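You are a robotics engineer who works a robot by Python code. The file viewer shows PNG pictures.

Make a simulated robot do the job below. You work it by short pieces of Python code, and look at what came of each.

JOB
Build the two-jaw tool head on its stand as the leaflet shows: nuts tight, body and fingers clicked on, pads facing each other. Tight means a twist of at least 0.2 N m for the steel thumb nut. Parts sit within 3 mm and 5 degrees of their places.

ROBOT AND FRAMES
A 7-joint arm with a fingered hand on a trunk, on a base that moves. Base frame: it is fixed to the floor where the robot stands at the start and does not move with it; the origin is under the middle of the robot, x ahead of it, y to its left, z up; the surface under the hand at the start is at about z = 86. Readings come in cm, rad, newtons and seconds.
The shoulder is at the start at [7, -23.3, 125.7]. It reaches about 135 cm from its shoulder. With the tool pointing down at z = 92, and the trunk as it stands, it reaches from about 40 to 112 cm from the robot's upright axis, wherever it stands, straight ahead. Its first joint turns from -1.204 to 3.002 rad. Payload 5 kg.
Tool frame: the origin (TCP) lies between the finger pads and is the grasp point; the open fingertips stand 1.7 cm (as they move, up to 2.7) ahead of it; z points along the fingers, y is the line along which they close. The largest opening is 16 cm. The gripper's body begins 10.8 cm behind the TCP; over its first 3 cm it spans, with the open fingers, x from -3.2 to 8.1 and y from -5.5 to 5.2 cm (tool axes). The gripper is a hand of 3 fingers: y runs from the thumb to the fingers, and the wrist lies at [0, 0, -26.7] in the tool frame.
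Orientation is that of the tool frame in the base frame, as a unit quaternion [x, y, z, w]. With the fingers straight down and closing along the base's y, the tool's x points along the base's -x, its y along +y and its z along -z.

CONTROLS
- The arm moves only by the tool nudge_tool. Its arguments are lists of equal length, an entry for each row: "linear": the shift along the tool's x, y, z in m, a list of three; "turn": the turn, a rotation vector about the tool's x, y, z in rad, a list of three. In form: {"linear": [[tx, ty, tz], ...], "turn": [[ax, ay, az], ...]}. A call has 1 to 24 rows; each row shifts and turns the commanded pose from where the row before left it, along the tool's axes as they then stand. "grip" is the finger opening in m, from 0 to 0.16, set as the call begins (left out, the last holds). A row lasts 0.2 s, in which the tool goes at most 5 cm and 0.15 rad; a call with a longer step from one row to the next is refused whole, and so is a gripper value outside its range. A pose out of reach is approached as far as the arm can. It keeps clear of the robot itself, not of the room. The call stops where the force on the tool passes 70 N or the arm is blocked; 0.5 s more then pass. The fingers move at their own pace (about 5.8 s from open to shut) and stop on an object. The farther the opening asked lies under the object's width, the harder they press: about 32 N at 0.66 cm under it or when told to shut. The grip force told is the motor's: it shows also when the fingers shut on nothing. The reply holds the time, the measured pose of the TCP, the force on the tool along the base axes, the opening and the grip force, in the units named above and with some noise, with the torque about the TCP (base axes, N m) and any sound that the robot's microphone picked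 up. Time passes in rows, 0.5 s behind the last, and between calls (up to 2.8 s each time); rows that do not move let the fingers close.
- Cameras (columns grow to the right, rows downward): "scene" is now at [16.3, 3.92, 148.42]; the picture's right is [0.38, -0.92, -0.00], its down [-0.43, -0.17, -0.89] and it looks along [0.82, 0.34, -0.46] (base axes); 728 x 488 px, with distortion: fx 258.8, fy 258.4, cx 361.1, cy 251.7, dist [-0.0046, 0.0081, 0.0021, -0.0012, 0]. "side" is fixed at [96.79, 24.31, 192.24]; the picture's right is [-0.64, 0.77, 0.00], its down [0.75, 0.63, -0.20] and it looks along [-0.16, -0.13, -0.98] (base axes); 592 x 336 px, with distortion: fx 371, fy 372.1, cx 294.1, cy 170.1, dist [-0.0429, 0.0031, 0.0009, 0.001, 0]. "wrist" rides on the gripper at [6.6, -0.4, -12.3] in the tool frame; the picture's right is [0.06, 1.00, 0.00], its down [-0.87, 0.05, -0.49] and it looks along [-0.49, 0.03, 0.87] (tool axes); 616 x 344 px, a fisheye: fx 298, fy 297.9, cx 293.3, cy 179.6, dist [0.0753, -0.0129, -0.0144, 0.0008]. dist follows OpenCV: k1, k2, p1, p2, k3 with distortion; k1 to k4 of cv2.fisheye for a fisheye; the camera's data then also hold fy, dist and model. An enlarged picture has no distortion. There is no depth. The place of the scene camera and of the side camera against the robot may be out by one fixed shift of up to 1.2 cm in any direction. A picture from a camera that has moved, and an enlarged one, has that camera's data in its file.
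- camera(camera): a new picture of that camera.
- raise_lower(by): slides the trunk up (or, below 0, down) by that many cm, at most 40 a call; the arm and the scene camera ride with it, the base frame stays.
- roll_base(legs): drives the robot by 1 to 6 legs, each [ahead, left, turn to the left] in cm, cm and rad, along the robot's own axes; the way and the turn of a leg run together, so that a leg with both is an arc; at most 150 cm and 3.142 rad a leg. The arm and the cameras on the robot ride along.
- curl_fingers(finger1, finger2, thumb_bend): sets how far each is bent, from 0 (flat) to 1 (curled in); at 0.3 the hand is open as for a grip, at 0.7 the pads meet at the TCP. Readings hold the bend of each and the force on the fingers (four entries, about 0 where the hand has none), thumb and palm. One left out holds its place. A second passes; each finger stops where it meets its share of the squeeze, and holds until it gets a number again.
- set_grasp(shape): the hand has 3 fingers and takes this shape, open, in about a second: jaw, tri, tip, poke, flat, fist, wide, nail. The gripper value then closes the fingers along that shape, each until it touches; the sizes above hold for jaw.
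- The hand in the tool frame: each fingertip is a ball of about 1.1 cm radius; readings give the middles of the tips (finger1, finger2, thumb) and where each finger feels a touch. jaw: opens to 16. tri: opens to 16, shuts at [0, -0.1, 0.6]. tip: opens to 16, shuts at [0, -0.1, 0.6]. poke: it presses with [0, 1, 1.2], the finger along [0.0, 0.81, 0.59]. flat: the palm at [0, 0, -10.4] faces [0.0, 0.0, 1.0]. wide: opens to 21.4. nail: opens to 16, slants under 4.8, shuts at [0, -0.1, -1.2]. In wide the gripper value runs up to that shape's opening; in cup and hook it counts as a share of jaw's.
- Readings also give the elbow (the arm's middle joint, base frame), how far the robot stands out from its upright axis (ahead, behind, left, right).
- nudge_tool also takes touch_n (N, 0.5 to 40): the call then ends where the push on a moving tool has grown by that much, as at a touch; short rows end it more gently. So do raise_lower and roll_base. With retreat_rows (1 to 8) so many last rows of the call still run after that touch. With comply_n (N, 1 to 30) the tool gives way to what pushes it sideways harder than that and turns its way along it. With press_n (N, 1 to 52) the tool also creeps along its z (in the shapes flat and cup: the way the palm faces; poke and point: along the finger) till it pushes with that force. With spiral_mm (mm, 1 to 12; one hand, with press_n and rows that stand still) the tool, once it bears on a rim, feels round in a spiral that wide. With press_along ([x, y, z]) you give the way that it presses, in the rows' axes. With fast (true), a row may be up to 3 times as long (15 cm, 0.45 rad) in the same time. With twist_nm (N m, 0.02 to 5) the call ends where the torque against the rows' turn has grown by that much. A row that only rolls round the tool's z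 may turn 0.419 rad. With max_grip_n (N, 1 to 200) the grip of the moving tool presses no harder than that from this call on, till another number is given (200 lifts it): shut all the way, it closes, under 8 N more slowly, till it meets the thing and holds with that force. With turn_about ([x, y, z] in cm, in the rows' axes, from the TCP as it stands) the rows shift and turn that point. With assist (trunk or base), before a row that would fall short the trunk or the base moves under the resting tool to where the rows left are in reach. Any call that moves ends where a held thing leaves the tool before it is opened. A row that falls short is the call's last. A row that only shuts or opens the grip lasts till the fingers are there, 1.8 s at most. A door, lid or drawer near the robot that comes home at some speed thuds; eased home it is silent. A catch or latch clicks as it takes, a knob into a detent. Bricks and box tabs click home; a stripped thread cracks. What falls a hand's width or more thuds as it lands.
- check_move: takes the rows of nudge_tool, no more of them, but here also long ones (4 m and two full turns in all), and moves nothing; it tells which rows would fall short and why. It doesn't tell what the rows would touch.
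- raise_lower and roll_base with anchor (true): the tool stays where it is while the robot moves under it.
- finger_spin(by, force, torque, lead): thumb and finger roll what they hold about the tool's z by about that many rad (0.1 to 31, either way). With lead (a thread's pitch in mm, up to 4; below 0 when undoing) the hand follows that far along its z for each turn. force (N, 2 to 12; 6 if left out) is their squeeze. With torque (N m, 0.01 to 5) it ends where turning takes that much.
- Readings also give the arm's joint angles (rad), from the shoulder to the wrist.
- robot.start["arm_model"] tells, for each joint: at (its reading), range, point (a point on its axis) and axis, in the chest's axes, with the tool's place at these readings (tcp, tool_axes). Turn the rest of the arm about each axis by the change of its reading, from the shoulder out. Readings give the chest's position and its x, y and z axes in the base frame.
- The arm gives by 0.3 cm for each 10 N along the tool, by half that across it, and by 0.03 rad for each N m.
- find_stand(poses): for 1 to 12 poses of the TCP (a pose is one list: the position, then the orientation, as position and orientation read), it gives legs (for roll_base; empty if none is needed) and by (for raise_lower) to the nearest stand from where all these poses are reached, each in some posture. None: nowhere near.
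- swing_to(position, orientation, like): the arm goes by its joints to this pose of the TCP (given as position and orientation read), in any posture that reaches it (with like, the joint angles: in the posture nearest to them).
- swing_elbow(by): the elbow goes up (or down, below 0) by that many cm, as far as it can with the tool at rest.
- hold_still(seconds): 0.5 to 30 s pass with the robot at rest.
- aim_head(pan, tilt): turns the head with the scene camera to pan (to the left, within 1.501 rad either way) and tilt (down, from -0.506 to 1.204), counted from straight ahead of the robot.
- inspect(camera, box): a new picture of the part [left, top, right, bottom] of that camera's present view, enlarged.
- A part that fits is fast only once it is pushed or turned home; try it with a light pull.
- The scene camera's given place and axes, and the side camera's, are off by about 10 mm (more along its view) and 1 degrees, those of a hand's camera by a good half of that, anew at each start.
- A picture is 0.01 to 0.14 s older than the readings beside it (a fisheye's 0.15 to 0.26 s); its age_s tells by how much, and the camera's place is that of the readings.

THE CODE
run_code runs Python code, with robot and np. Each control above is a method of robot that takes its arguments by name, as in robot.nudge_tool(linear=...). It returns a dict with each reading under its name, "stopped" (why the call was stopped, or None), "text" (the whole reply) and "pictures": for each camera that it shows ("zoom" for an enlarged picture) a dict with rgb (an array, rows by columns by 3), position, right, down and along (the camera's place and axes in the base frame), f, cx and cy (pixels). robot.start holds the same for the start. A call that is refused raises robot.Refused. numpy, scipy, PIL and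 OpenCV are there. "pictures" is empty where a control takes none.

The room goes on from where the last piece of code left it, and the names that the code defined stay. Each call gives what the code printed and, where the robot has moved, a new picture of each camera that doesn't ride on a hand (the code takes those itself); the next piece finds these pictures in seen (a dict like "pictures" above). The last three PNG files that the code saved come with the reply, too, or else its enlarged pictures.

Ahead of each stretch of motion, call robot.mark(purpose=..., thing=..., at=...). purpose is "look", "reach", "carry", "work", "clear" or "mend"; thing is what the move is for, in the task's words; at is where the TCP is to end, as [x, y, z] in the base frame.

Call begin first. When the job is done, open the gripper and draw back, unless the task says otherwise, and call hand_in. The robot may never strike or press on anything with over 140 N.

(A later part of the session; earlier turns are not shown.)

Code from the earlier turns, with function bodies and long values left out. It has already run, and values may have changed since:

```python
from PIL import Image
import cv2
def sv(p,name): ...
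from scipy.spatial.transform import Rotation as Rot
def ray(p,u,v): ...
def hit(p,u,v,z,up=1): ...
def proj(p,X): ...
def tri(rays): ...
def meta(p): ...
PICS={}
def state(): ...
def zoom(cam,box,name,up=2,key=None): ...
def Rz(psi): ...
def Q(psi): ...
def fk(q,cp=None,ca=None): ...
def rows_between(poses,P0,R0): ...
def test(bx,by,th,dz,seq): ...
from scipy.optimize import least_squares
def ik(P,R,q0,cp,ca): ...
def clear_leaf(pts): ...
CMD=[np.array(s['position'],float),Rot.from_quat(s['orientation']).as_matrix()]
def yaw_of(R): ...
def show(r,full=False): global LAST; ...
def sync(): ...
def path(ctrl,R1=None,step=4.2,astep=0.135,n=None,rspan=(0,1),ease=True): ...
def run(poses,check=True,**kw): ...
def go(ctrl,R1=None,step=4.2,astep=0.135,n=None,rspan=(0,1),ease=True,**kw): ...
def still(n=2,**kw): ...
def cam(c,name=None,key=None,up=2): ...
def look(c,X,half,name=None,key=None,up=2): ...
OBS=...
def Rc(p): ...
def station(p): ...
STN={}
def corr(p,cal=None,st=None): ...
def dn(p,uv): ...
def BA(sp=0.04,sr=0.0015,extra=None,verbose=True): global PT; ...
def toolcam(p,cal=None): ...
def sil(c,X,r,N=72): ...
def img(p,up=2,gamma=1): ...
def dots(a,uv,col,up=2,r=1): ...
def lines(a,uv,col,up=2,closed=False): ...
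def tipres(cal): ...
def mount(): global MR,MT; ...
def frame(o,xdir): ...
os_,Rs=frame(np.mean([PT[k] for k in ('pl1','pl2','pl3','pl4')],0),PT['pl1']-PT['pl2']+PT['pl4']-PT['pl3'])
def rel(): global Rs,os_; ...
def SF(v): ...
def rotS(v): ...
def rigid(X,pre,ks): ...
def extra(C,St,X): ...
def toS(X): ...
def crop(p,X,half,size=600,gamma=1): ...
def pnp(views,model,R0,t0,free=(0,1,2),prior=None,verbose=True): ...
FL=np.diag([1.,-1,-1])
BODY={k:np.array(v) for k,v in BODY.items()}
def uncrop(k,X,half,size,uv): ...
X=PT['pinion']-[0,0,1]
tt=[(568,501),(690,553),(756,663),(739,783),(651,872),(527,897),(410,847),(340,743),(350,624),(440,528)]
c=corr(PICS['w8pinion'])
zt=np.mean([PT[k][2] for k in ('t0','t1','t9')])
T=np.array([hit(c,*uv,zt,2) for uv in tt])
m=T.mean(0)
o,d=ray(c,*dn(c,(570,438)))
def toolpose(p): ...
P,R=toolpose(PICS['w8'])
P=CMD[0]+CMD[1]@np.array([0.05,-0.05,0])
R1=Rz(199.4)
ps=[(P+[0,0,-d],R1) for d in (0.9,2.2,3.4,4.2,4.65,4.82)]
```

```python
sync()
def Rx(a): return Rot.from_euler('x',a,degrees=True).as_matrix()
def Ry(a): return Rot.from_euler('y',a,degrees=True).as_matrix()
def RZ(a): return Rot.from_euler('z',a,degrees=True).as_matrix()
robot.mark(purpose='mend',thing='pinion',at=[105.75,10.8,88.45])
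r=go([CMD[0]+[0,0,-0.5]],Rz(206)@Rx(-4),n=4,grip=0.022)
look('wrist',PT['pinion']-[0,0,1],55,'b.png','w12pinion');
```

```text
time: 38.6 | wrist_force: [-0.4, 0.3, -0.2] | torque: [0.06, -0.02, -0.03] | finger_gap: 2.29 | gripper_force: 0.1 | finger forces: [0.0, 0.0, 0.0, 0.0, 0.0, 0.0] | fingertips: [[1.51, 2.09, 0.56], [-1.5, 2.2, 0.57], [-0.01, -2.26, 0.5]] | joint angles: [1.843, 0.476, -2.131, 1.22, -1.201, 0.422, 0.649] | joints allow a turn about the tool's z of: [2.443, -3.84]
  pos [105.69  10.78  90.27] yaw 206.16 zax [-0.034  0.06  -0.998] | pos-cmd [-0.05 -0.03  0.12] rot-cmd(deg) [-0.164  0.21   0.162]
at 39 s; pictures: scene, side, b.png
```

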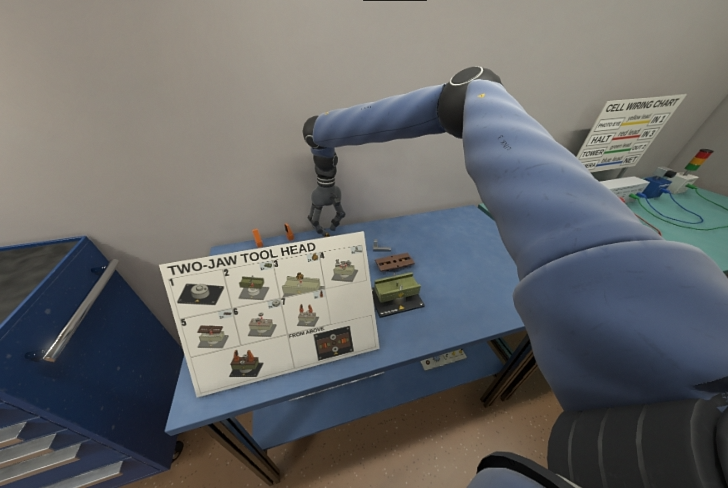

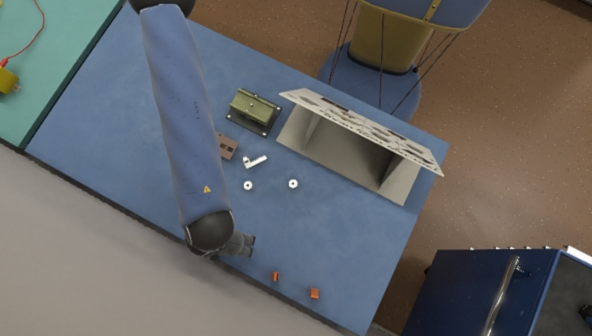

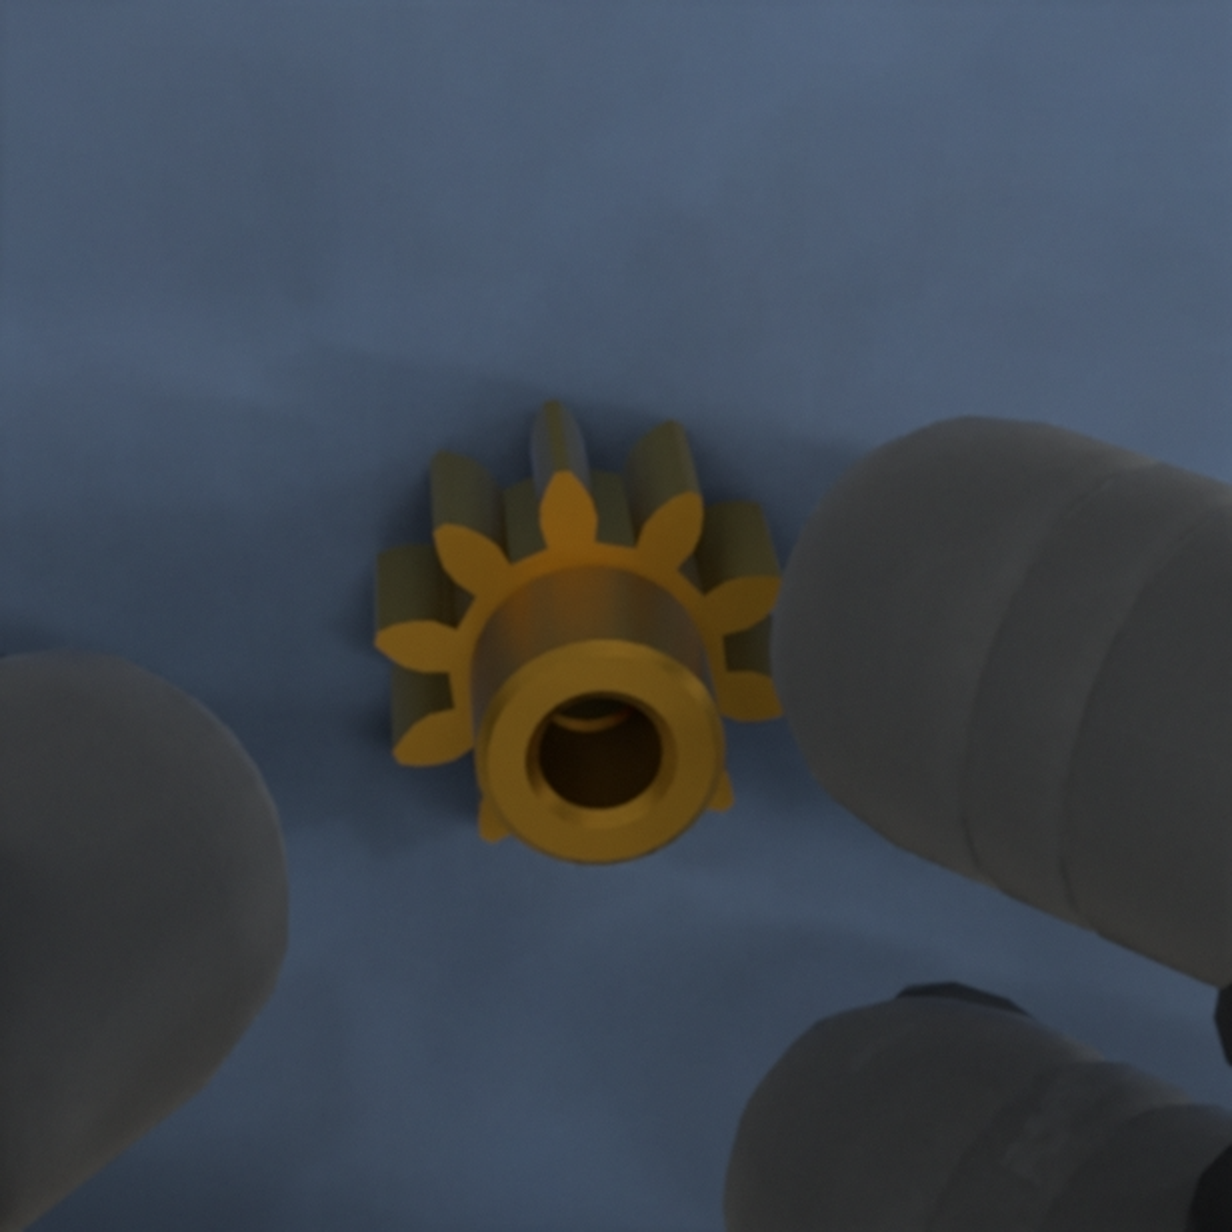

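```python
PIN={'t%d'%k:np.array([1.173*np.cos(np.radians(-36*k)),1.173*np.sin(np.radians(-36*k)),1.08]) for k in range(10)}
PIN.update({'f%d'%k:PIN['t%d'%k]*[1,1,0] for k in range(10)}); PIN['hub']=np.array([0,0,2.115])
ob=dict(t0=(563,472),t1=(694,494),t4=(729,808),t6=(488,840),t7=(394,757),t8=(377,640),t9=(440,527),hub=(602,759),f0=(553,402))
R,t=pnp([(corr(PICS['w12pinion']),ob)],PIN,RZ(206),[105.6,11.1,86],free=(2,))
P,Rt=toolpose(PICS['w12pinion']); print(P,yaw_of(Rt),yaw_of(R),Rz(yaw_of(R)).T@(t-P))
R,t=pnp([(toolcam(PICS['w10pinion']),dict(t0=(547,497),t9=(430,534),t3=(727,719),hub=(548,761),f0=(546,427),t6=(438,804)))],PIN,FL,[0,0,1.9],free=(2,))
def onplane(c,uv,ax,val):
    o,d=ray(c,*dn(c,uv)); return o+d*(val-o[ax])/d[ax]
c=toolcam(PICS['w8'])
print([onplane(c,uv,0,x) for uv,x in (((392,341),1.3),((220,420),1.4),((783,293),2.7),((920,391),2.8))])
```

```text
rms 0.73 sd [0.012 0.009 0.034 0.002] t [105.562  11.352  85.975] rot [ 0.     0.    10.413]
[105.825  10.913  90.386] 206.03507326676004 216.41317047885119 [-0.049  0.509  4.411]
   rms 0.97 sd [0.02  0.003 0.039 0.003] t [0.091 0.264 1.954] rot [0.  0.  4.3]
[array([ 1.3  , -3.962, -1.864]), array([ 1.4  , -6.228, -5.24 ]), array([ 2.7  ,  4.408, -1.215]), array([ 2.8  ,  5.658, -5.233])]
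at 39 s; pictures: none, as the robot has not moved
```

```python
P=CMD[0]+Rz(216.4)@np.array([-0.05,0.09,2.0])
r=go([P],Rz(216.4)@Rx(-4),n=4)
look('wrist',PT['pinion']-[0,0,1],60,'a.png','w13pinion',up=1)
r=still(3,grip=0.0,max_grip_n=5)
look('wrist',PT['pinion']-[0,0,1],60,'b.png','w14pinion');
```

```text
time: 39.8 | wrist_force: [-0.5, 0.7, -0.5] | torque: [0.0, -0.01, 0.0] | finger_gap: 2.3 | gripper_force: 0.1 | finger forces: [0.0, 0.1, 0.0, 0.0, 0.1, 0.0] | fingertips: [[1.51, 2.09, 0.56], [-1.5, 2.2, 0.57], [-0.01, -2.26, 0.5]] | joint angles: [1.831, 0.461, -2.162, 1.206, -1.169, 0.44, 0.478] | joints allow a turn about the tool's z of: [2.618, -3.665]
  pos [105.68  10.97  88.23] yaw 216.26 zax [-0.043  0.053 -0.998] | pos-cmd [-0.047  0.058  0.08 ] rot-cmd(deg) [-0.169  0.082 -0.141]
time: 41.7 | wrist_force: [0.9, -1.2, 4.2] | mean force: [-0.15, -0.05, 2.12] | torque: [0.04, -0.02, 0.0] | finger_gap: 0.49 | gripper_force: 5.0 | finger forces: [0.8, 3.7, 0.0, 0.1, 4.1, 0.0] | fingertips: [[1.53, 0.61, 0.52], [-1.49, 1.01, 0.63], [0.0, -1.64, 0.43]] | touch: [[0.89, 0.32, 1.12], [-1.02, 0.87, 1.55], [-0.03, -0.91, 1.02]] | joint angles: [1.833, 0.461, -2.164, 1.204, -1.169, 0.442, 0.476] | joints allow a turn about the tool's z of: [2.618, -3.665]
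  pos [105.87  10.87  88.47] yaw 216.26 zax [-0.041  0.054 -0.998] | pos-cmd [ 0.143 -0.042  0.32 ] rot-cmd(deg) [-0.133 -0.027 -0.144]
at 42 s; pictures: scene, side, a.png, b.png
```

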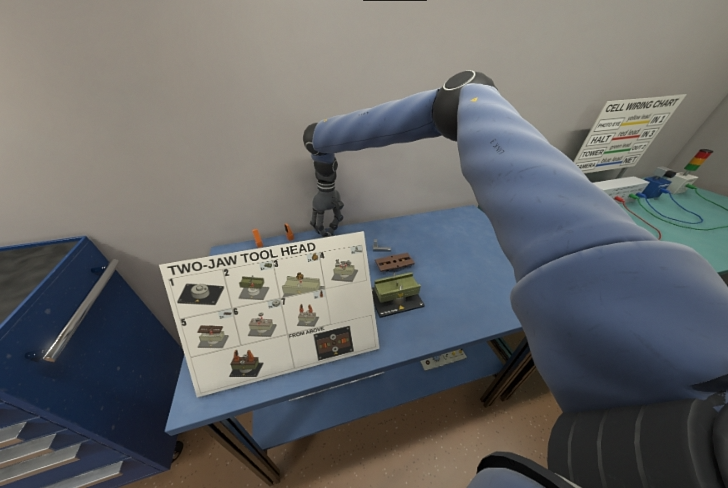

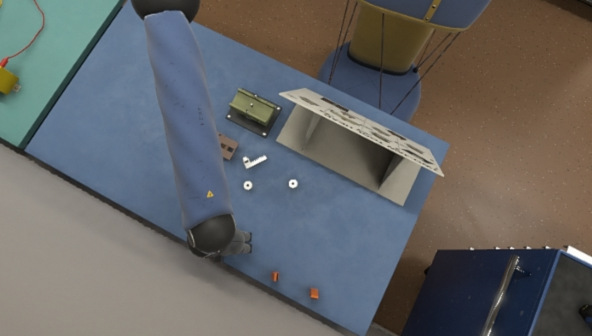

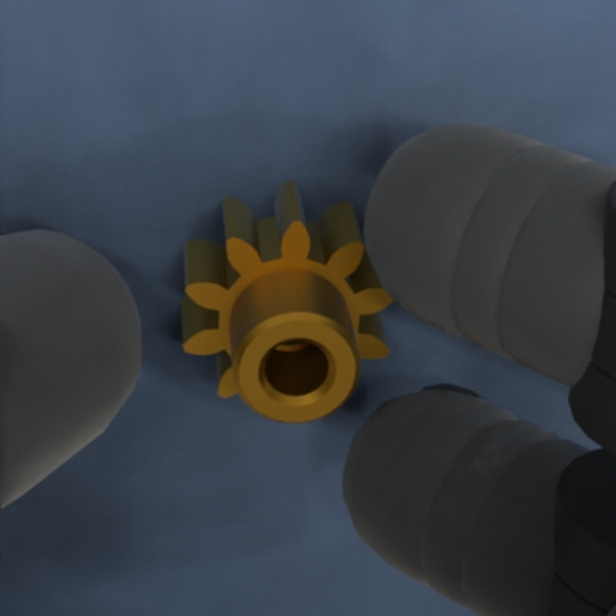

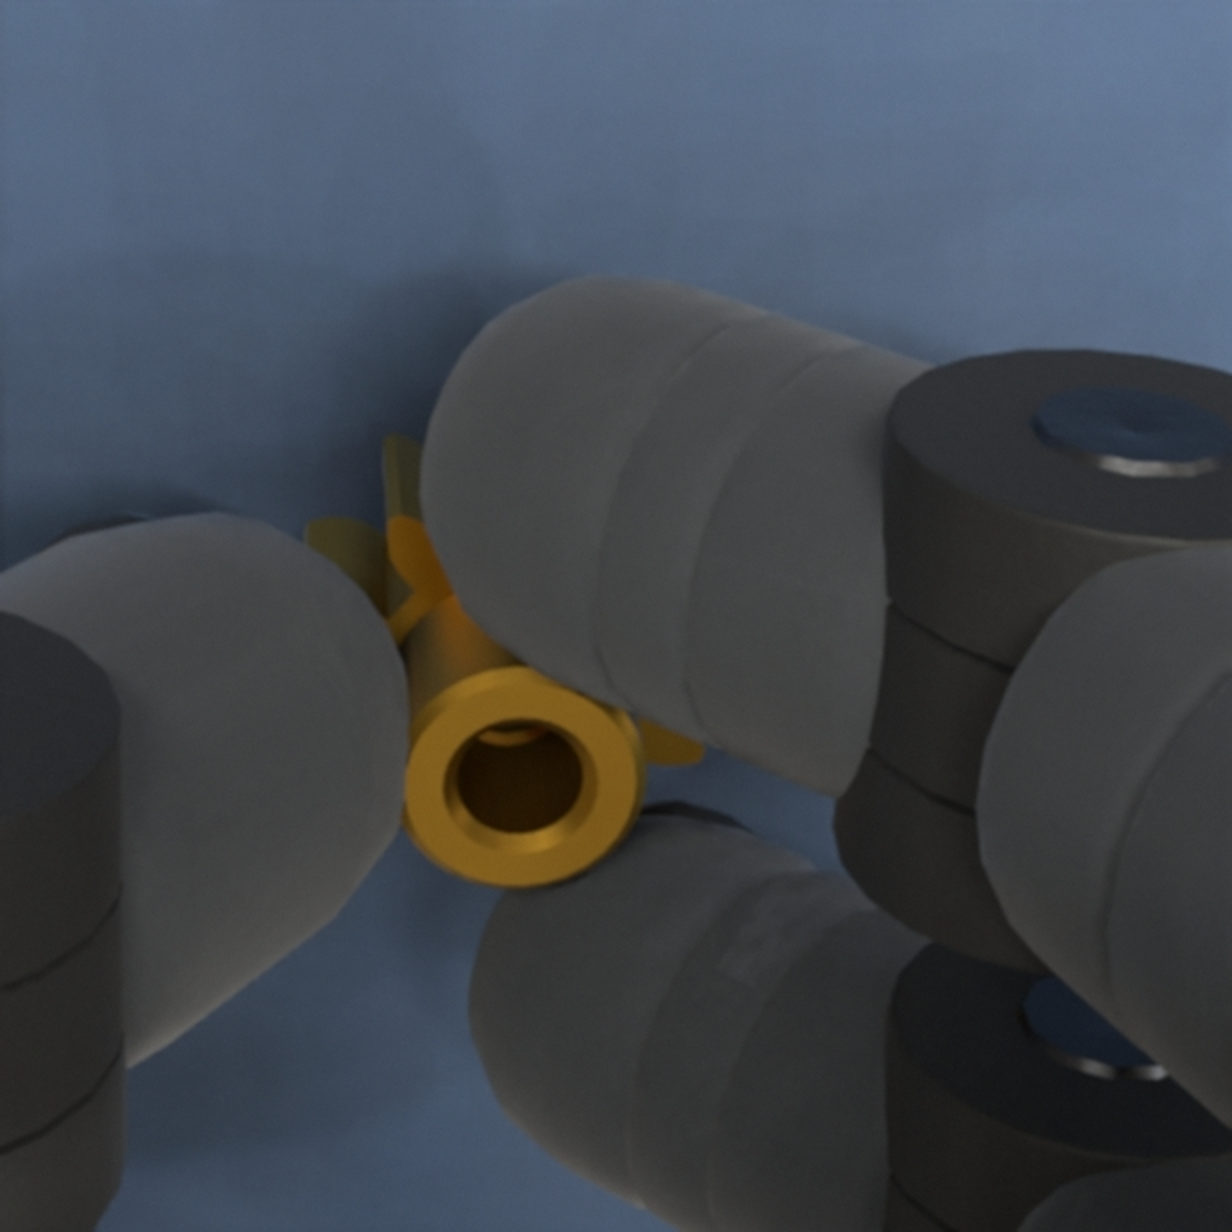

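```python
robot.mark(purpose='carry',thing='pinion',at=[73.0,-10.3,94.2])
r=run([(CMD[0]+[0,0,d],CMD[1]) for d in (0.15,0.3,0.5,0.8,1.2)])
look('wrist',PT['pinion'],60,'b.png','w15pinion');
```

```text
time: 43.1 | wrist_force: [-0.1, -0.1, -0.1] | torque: [-0.02, 0.0, 0.04] | finger_gap: 0.34 | gripper_force: 2.8 | finger forces: [0.6, 1.3, 0.1, 0.0, 1.5, 0.1] | fingertips: [[1.48, 0.7, 0.62], [-1.49, 1.01, 0.63], [-0.01, -1.42, 0.4]] | touch: [[0.61, 0.46, 0.7], [-0.79, 0.68, 1.15], [-0.11, -0.65, 0.89]] | joint angles: [1.845, 0.461, -2.159, 1.208, -1.183, 0.447, 0.475] | joints allow a turn about the tool's z of: [2.618, -3.665]
  pos [105.75  11.05  89.58] yaw 216.26 zax [-0.043  0.053 -0.998] | pos-cmd [0.023 0.138 0.23 ] rot-cmd(deg) [-0.169  0.082 -0.141]
at 43 s; pictures: scene, side, b.png
```

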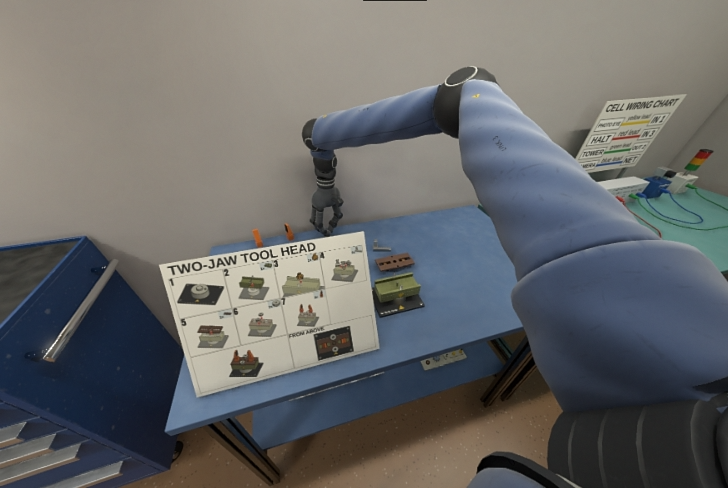

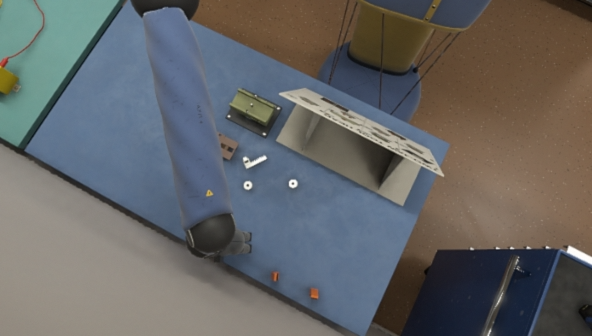

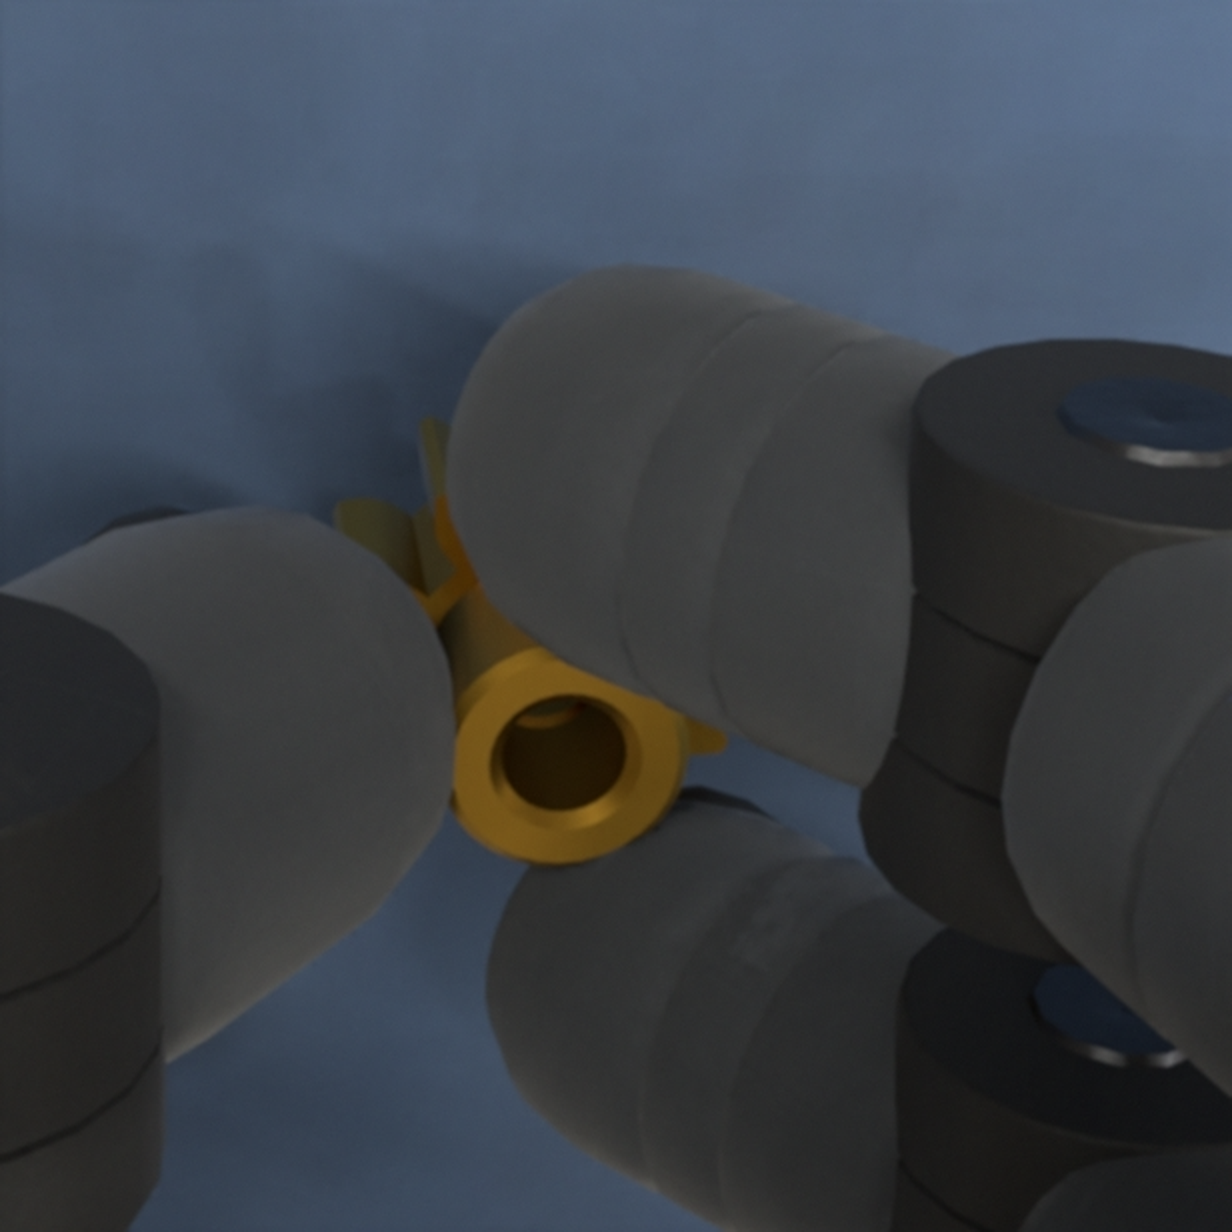

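```python
a=PICS['w15pinion']
b=look('wrist',PT['pinion'],60,None,'w16pinion')
r=show(robot.hold_still(seconds=2))
c=look('wrist',PT['pinion'],60,'b.png','w17pinion')
def shift(a,b,box):
    x0,y0,x1,y1=[v//2 for v in box]; g=lambda p:(np.asarray(p['rgb'])[...,0].astype(np.float32)-np.asarray(p['rgb'])[...,2])
    m=cv2.matchTemplate(g(b),g(a)[y0:y1,x0:x1],cv2.TM_CCOEFF_NORMED); y,x=np.unravel_index(m.argmax(),m.shape)
    return x-x0-(b['cx']-a['cx']),y-y0-(b['cy']-a['cy']),m.max()
print(shift(a,b,(480,690,650,840)),shift(a,c,(480,690,650,840)))
```

```text
time: 45.1 | wrist_force: [0.2, -0.4, -0.7] | mean force: [0.16, 0.1, -0.21] | torque: [0.05, 0.0, 0.02] | finger_gap: 0.34 | gripper_force: 3.5 | finger forces: [0.5, 1.2, 0.0, 0.0, 1.5, 0.0] | fingertips: [[1.48, 0.7, 0.62], [-1.49, 1.01, 0.63], [-0.01, -1.42, 0.4]] | touch: [[0.62, 0.42, 0.79], [-0.83, 0.65, 1.21], [-0.07, -0.54, 0.8]] | joint angles: [1.845, 0.461, -2.159, 1.206, -1.183, 0.447, 0.475]
  pos [105.76  11.05  89.57] yaw 216.26 zax [-0.043  0.053 -0.998] | pos-cmd [0.033 0.138 0.22 ] rot-cmd(deg) [-0.169  0.082 -0.141]
(np.float64(0.0), np.float64(0.0), np.float32(0.9993657)) (np.float64(1.0), np.float64(0.0), np.float32(0.997204))
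at 45 s; pictures: scene, side, b.png
```

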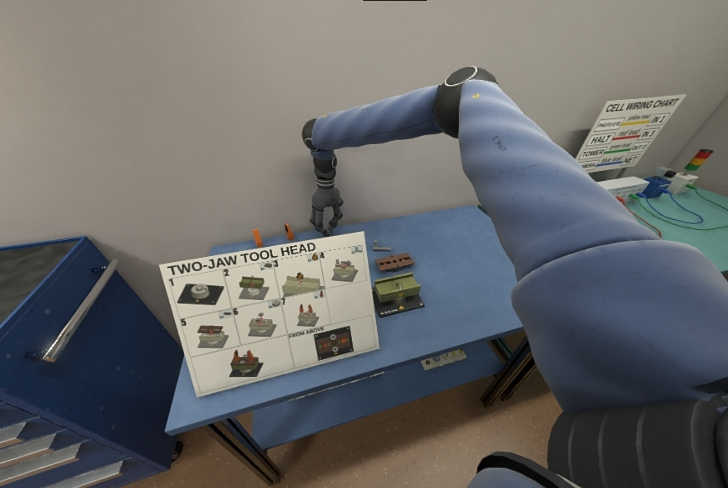

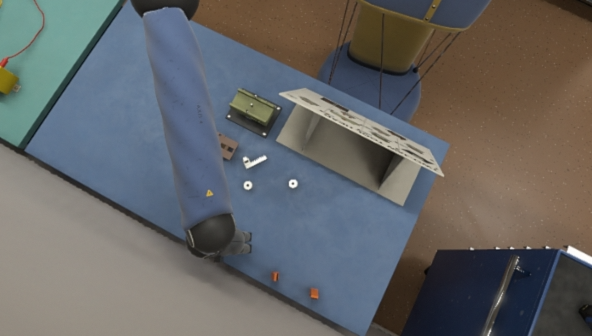

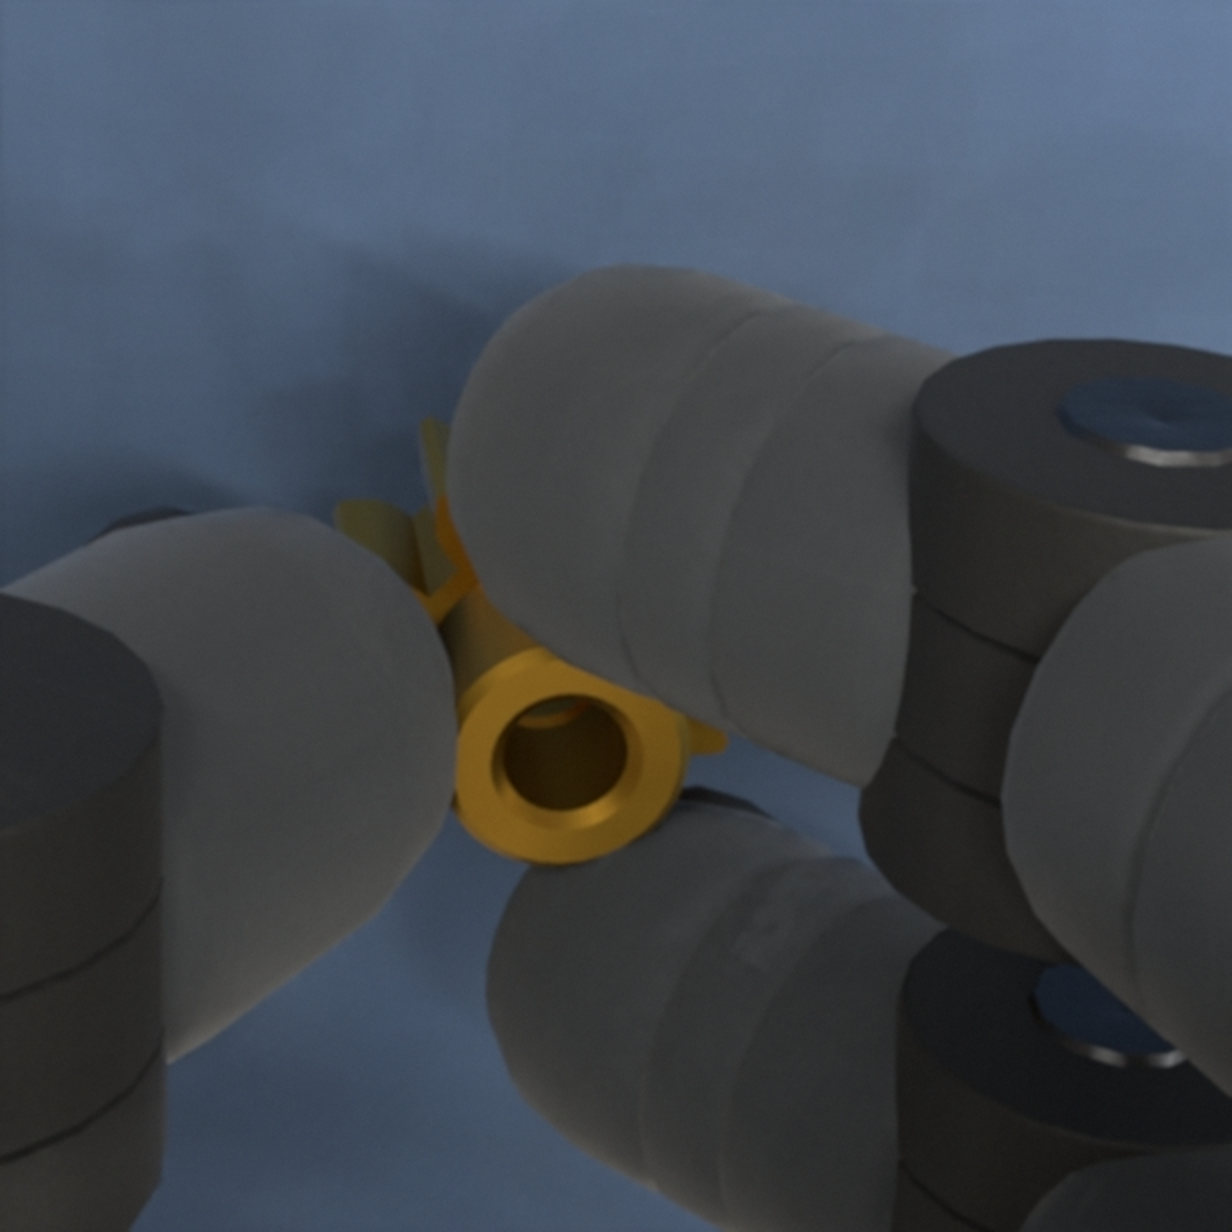

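```python
from scipy.ndimage import map_coordinates, gaussian_filter
def circ(r,z,a0=0,a1=360,N=40,c=(0,0)):
    t=np.radians(np.linspace(a0,a1,N)); return np.c_[c[0]+r*np.cos(t),c[1]+r*np.sin(t),np.full(N,z)]
def seg(a,b,N=12,m=0.08): return np.array(a,float)+np.outer(np.linspace(m,1-m,N),np.array(b,float)-a)
def find_edges(c,curves,rad,sig=0.9):
    if '_g' not in c: c['_g']=gaussian_filter(np.sqrt(np.asarray(c['rgb']).astype(float))*16,(sig,sig,0))
    out=[]; s_=np.arange(-rad,rad+.01,0.25); H,W=c['_g'].shape[:2]
    for X in curves:
        uv=proj(c,X); tg=np.gradient(uv,axis=0); tg/=np.linalg.norm(tg,axis=1)[:,None]; nr=np.c_[-tg[:,1],tg[:,0]]
        V=0
        for o in (-1.5,0,1.5):
            Pp=(uv+o*tg)[:,None]+s_[None,:,None]*nr[:,None]
            V=V+np.stack([map_coordinates(c['_g'][...,k],[Pp[...,1],Pp[...,0]],order=1,mode='nearest') for k in range(3)],-1)/3
        G=np.linalg.norm(gaussian_filter(V,(0,2,0),order=(0,1,0),mode='nearest'),axis=2)*4; i=G.argmax(1); ok=(i>1)&(i<len(s_)-2); j=np.clip(i,1,len(s_)-2); k=np.arange(len(X))
        off=s_[j]+0.25*np.clip(0.5*(G[k,j-1]-G[k,j+1])/(G[k,j-1]-2*G[k,j]+G[k,j+1]-1e-9),-1,1)
        ok&=(G[k,j]>1.2)&(uv[:,0]>3)&(uv[:,0]<W-4)&(uv[:,1]>3)&(uv[:,1]<H-4)
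        out.append((uv+off[:,None]*nr,nr,ok.astype(float)))
    return out
def efit(fun,x0,rads=(5,3,2),extra=None,verbose=True):
    """fun(x)-> list of (camera, [curves]); fits x to picture edges"""
    x=np.array(x0,float)
    for rad in rads:
        E=[find_edges(c,cv,rad) for c,cv in fun(x)]
        def f(x):
            o=[]
            for (c,cv),e in zip(fun(x),E):
                uv=proj(c,np.concatenate(cv)); o.append(((uv-np.concatenate([a[0] for a in e]))*np.concatenate([a[1] for a in e])).sum(1)*np.concatenate([a[2] for a in e]))
            if extra: o.append(np.atleast_1d(extra(x)))
            return np.concatenate(o)
        r=least_squares(f,x,loss='cauchy',f_scale=0.7,x_scale='jac'); x=r.x
    if verbose: print('   efit med %.2f inl %d/%d'%(np.median(abs(r.fun[r.fun!=0])),((abs(r.fun)<1)&(r.fun!=0)).sum(),len(r.fun)))
    return x
def overlay(c,curves,name=None,box=None,gamma=.7,up=2):
    a=img(c,up,gamma)
    for X in curves: dots(a,proj(c,X),(255,0,60),up,1.2)
    if box: a=a[box[1]:box[3],box[0]:box[2]]
    if name: Image.fromarray(a).save(name)
    return a
def pose(x,R0): return R0@Rot.from_rotvec(x[3:6]).as_matrix(),x[:3]
# sizes from the upright pinion
c=corr(PICS['w12pinion']); R,t=pnp([(c,ob)],PIN,RZ(216),[105.6,11.1,86],free=(2,))
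def pincurves(g): return [circ(g[0],g[1],60,300),circ(g[2],2.115,50,310),circ(g[0],g[3],150,215,14),circ(g[4],g[5],130,230,24)]
g=efit(lambda g:[(c,[X@R.T+t for X in pincurves(g)])],[.318,2.04,.39,.1,.6,2.1],extra=lambda g:(g[5]-2.1)*100); print(g)
a1=overlay(c,[X@R.T+t for X in pincurves(g)],box=(330,380,830,900)); GP=g
c=toolcam(PICS['w17pinion']); ob17=dict(f0=(428,419),f9=(336,507),t3=(726,744),hub=(566,761),bore=(566,752.5)); PIN['bore']=np.array([0,0,g[1]])
R,t=pnp([(c,ob17)],PIN,FL,[0,.2,2.7])
def cv17(x):
    R_,t_=pose(x,R); A=RZ(-np.degrees(Rot.from_matrix(FL@R_).as_rotvec()[2])); return [X@(R_@A).T+t_ for X in pincurves(GP)]
def ex(x):
    R_,t_=pose(x,R); return (proj(c,[R_@PIN[k]+t_ for k in ('f0','f9','t3')])-[dn(c,ob17[k]) for k in ('f0','f9','t3')]).ravel()
x=efit(lambda x:[(c,cv17(x))],np.r_[t,0,0,0],extra=ex); Rp,tp=pose(x,R); print(tp,Rp[:,2],np.degrees(Rot.from_matrix(FL@Rp).as_rotvec()),ex(x))
Image.fromarray(np.hstack([a1,overlay(c,cv17(x),box=(300,380,800,900))])).save('a.png')
```

```text
rms 0.73 sd [0.012 0.009 0.034 0.002] t [105.562  11.352  85.975] rot [0.    0.    0.413]
   efit med 0.48 inl 90/119
[ 0.323  2.083  0.401 -0.008  0.647  2.1  ]
   rms 5.06 sd [0.023 0.006 0.051 0.004 0.005 0.004] t [ 0.044 -0.288  1.477] rot [15.194 12.08   7.047]
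   efit med 0.65 inl 76/124
[-0.603 -0.322  2.679] [ 0.22   0.284 -0.933] [17.003 12.403  3.436] [ 11.789  19.01    0.074  -0.519 -12.116  -0.544]
at 45 s; pictures: a.png
```

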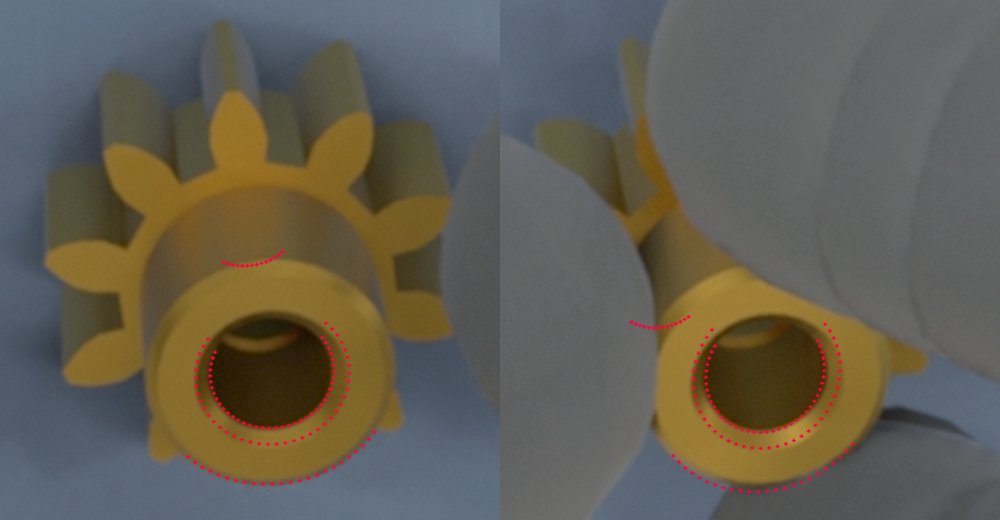

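```python
c=corr(PICS['w12pinion']); R,t=pnp([(c,ob)],PIN,RZ(216),[105.6,11.1,86],free=(2,))
g=efit(lambda g:[(c,[X@R.T+t for X in pincurves(g)])],[.323,2.08,.40,1.15,.647,2.1],extra=lambda g:(g[5]-2.1)*100); print(g)
a1=overlay(c,[X@R.T+t for X in pincurves(g)],box=(330,380,830,900)); GP=g;PIN['bore']=np.array([0,0,g[1]])
def fitpin(key,ob17,R=FL,t=[0,.2,2.7]):
    c=toolcam(PICS[key]); R,t=pnp([(c,ob17)],PIN,R,t); ks=[k for k in ob17 if k[0] in 'ft']
    def cv17(x):
        R_,t_=pose(x,R); return [X@R_.T+t_ for X in pincurves(GP)]
    def ex(x):
        R_,t_=pose(x,R); return (proj(c,[R_@PIN[k]+t_ for k in ks])-[dn(c,ob17[k]) for k in ks]).ravel()
    x=efit(lambda x:[(c,cv17(x))],np.r_[t,0,0,0],extra=ex,rads=(3,2,2)); Rp,tp=pose(x,R); print(tp,Rp[:,2],np.degrees(Rot.from_matrix(FL@Rp).as_rotvec()),ex(x))
    return Rp,tp,overlay(c,cv17(x)+[np.array([Rp@PIN[k]+tp for k in PIN])],box=(300,380,800,900))
Rp,tp,a2=fitpin('w17pinion',dict(f9=(428,419),f8=(336,507),t3=(726,744),hub=(566,761),bore=(566,752.5)))
_,_,a3=fitpin('w14pinion',dict(f9=(391,436),f8=(306,527),t9=(397,518),t3=(704,754),hub=(520,785),bore=(519.5,776)))
Image.fromarray(np.hstack([a1,a2,a3])).save('a.png')
```

```text
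rms 0.73 sd [0.012 0.009 0.034 0.002] t [105.562  11.352  85.975] rot [0.    0.    0.413]
   efit med 0.45 inl 94/119
[0.323 2.083 0.402 1.149 0.647 2.1  ]
   rms 0.70 sd [0.023 0.006 0.051 0.004 0.005 0.005] t [-0.148  0.006  2.73 ] rot [ 7.242  1.177 -6.056]
   efit med 0.51 inl 104/124
[-0.229 -0.018  2.865] [ 0.01   0.141 -0.99 ] [ 8.037  1.106 -7.37 ] [-0.468  1.22   0.162 -0.132 -3.522  2.037]
   rms 0.72 sd [0.02  0.005 0.044 0.004 0.005 0.004] t [-0.06  -0.002  2.53 ] rot [ 3.927 -0.616 -2.001]
   efit med 0.35 inl 104/126
[-0.149 -0.023  2.686] [-0.015  0.079 -0.997] [ 4.551 -0.768 -2.987] [-0.218  1.109  0.11   0.053  0.224  1.689 -3.455  1.796]
at 45 s; pictures: a.png
```

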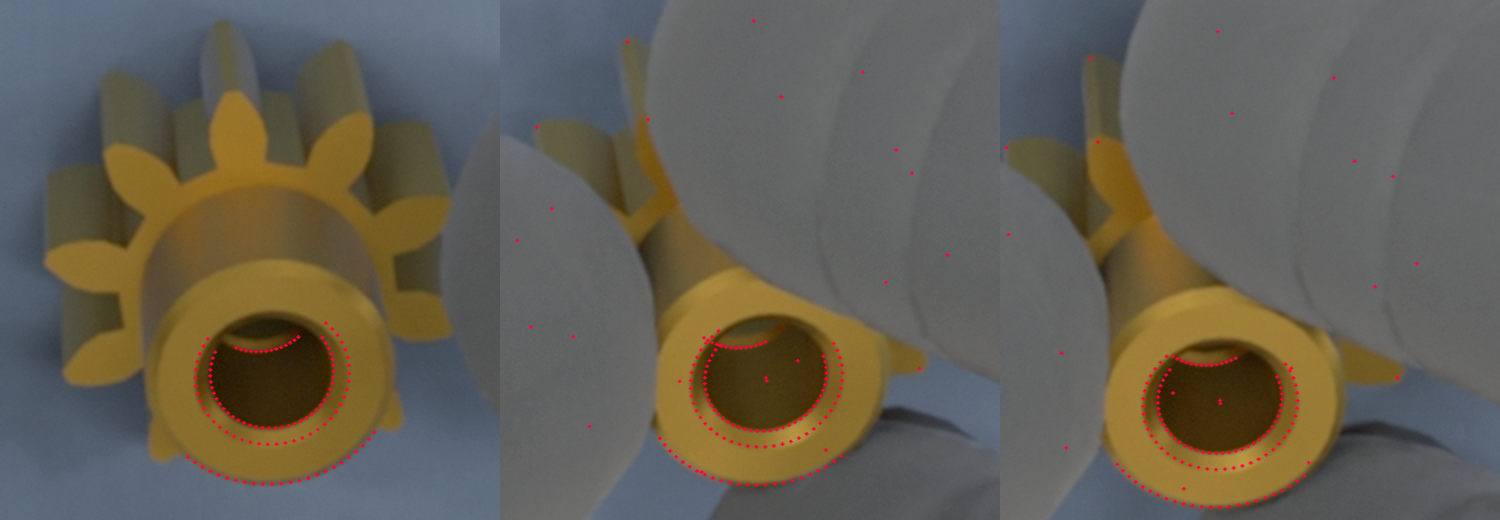

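```python
Rp=FL@Rot.from_rotvec(np.radians([7.8,1.1,-6.5])).as_matrix(); tp=np.array([-0.18,0,2.79])
def W(v): return os_+Rs@np.array(v,float)
R1=RZ(238.5)@Rp.T; P=W([0.014,0,7.0])-R1@tp; print(P,yaw_of(R1))
r=go([CMD[0]+[-1,-1,7],[92,-8,99],[76,-11,100],[P[0],P[1],99.3],P],R1,step=3.0,rspan=(0.15,0.8))
cam('wrist',None,'w18');look('wrist',W([0,0,8]),60,'a.png','w18pinion');look('wrist',W([0,0,5]),150,'b.png','w18body')
look('side',W([0,0,6]),49,None,'s18');look('scene',W([0,0,6]),60,None,'c18')
Image.fromarray(np.hstack([crop(PICS[k],W([0,0,7]),90,700,.7) for k in ('s18','c18')])).save('c.png')
```

```text
[ 73.303 -10.463  96.486] 245.05502704071733
time: 49.3 | wrist_force: [0.0, -0.4, -0.4] | torque: [0.02, -0.04, -0.03] | finger_gap: 0.04 | gripper_force: 4.2 | finger forces: [0.8, 2.9, 0.0, 0.0, 2.7, 0.0] | fingertips: [[1.54, 0.47, 0.59], [-1.53, 0.86, 0.66], [-0.01, -1.42, 0.4]] | touch: [[0.68, 0.35, 0.68], [-0.92, 0.59, 1.12], [-0.2, -0.6, 0.89]] | joint angles: [2.196, 1.031, -2.213, 2.189, -1.29, 0.323, 0.307] | joints allow a turn about the tool's z of: [2.618, -3.316]
  pos [ 73.31 -10.34  96.76] yaw 244.73 zax [-0.124  0.051 -0.991] | pos-cmd [0.007 0.123 0.274] rot-cmd(deg) [ 0.174 -0.22  -0.322]
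at 49 s; pictures: scene, side, a.png, b.png, c.png
```

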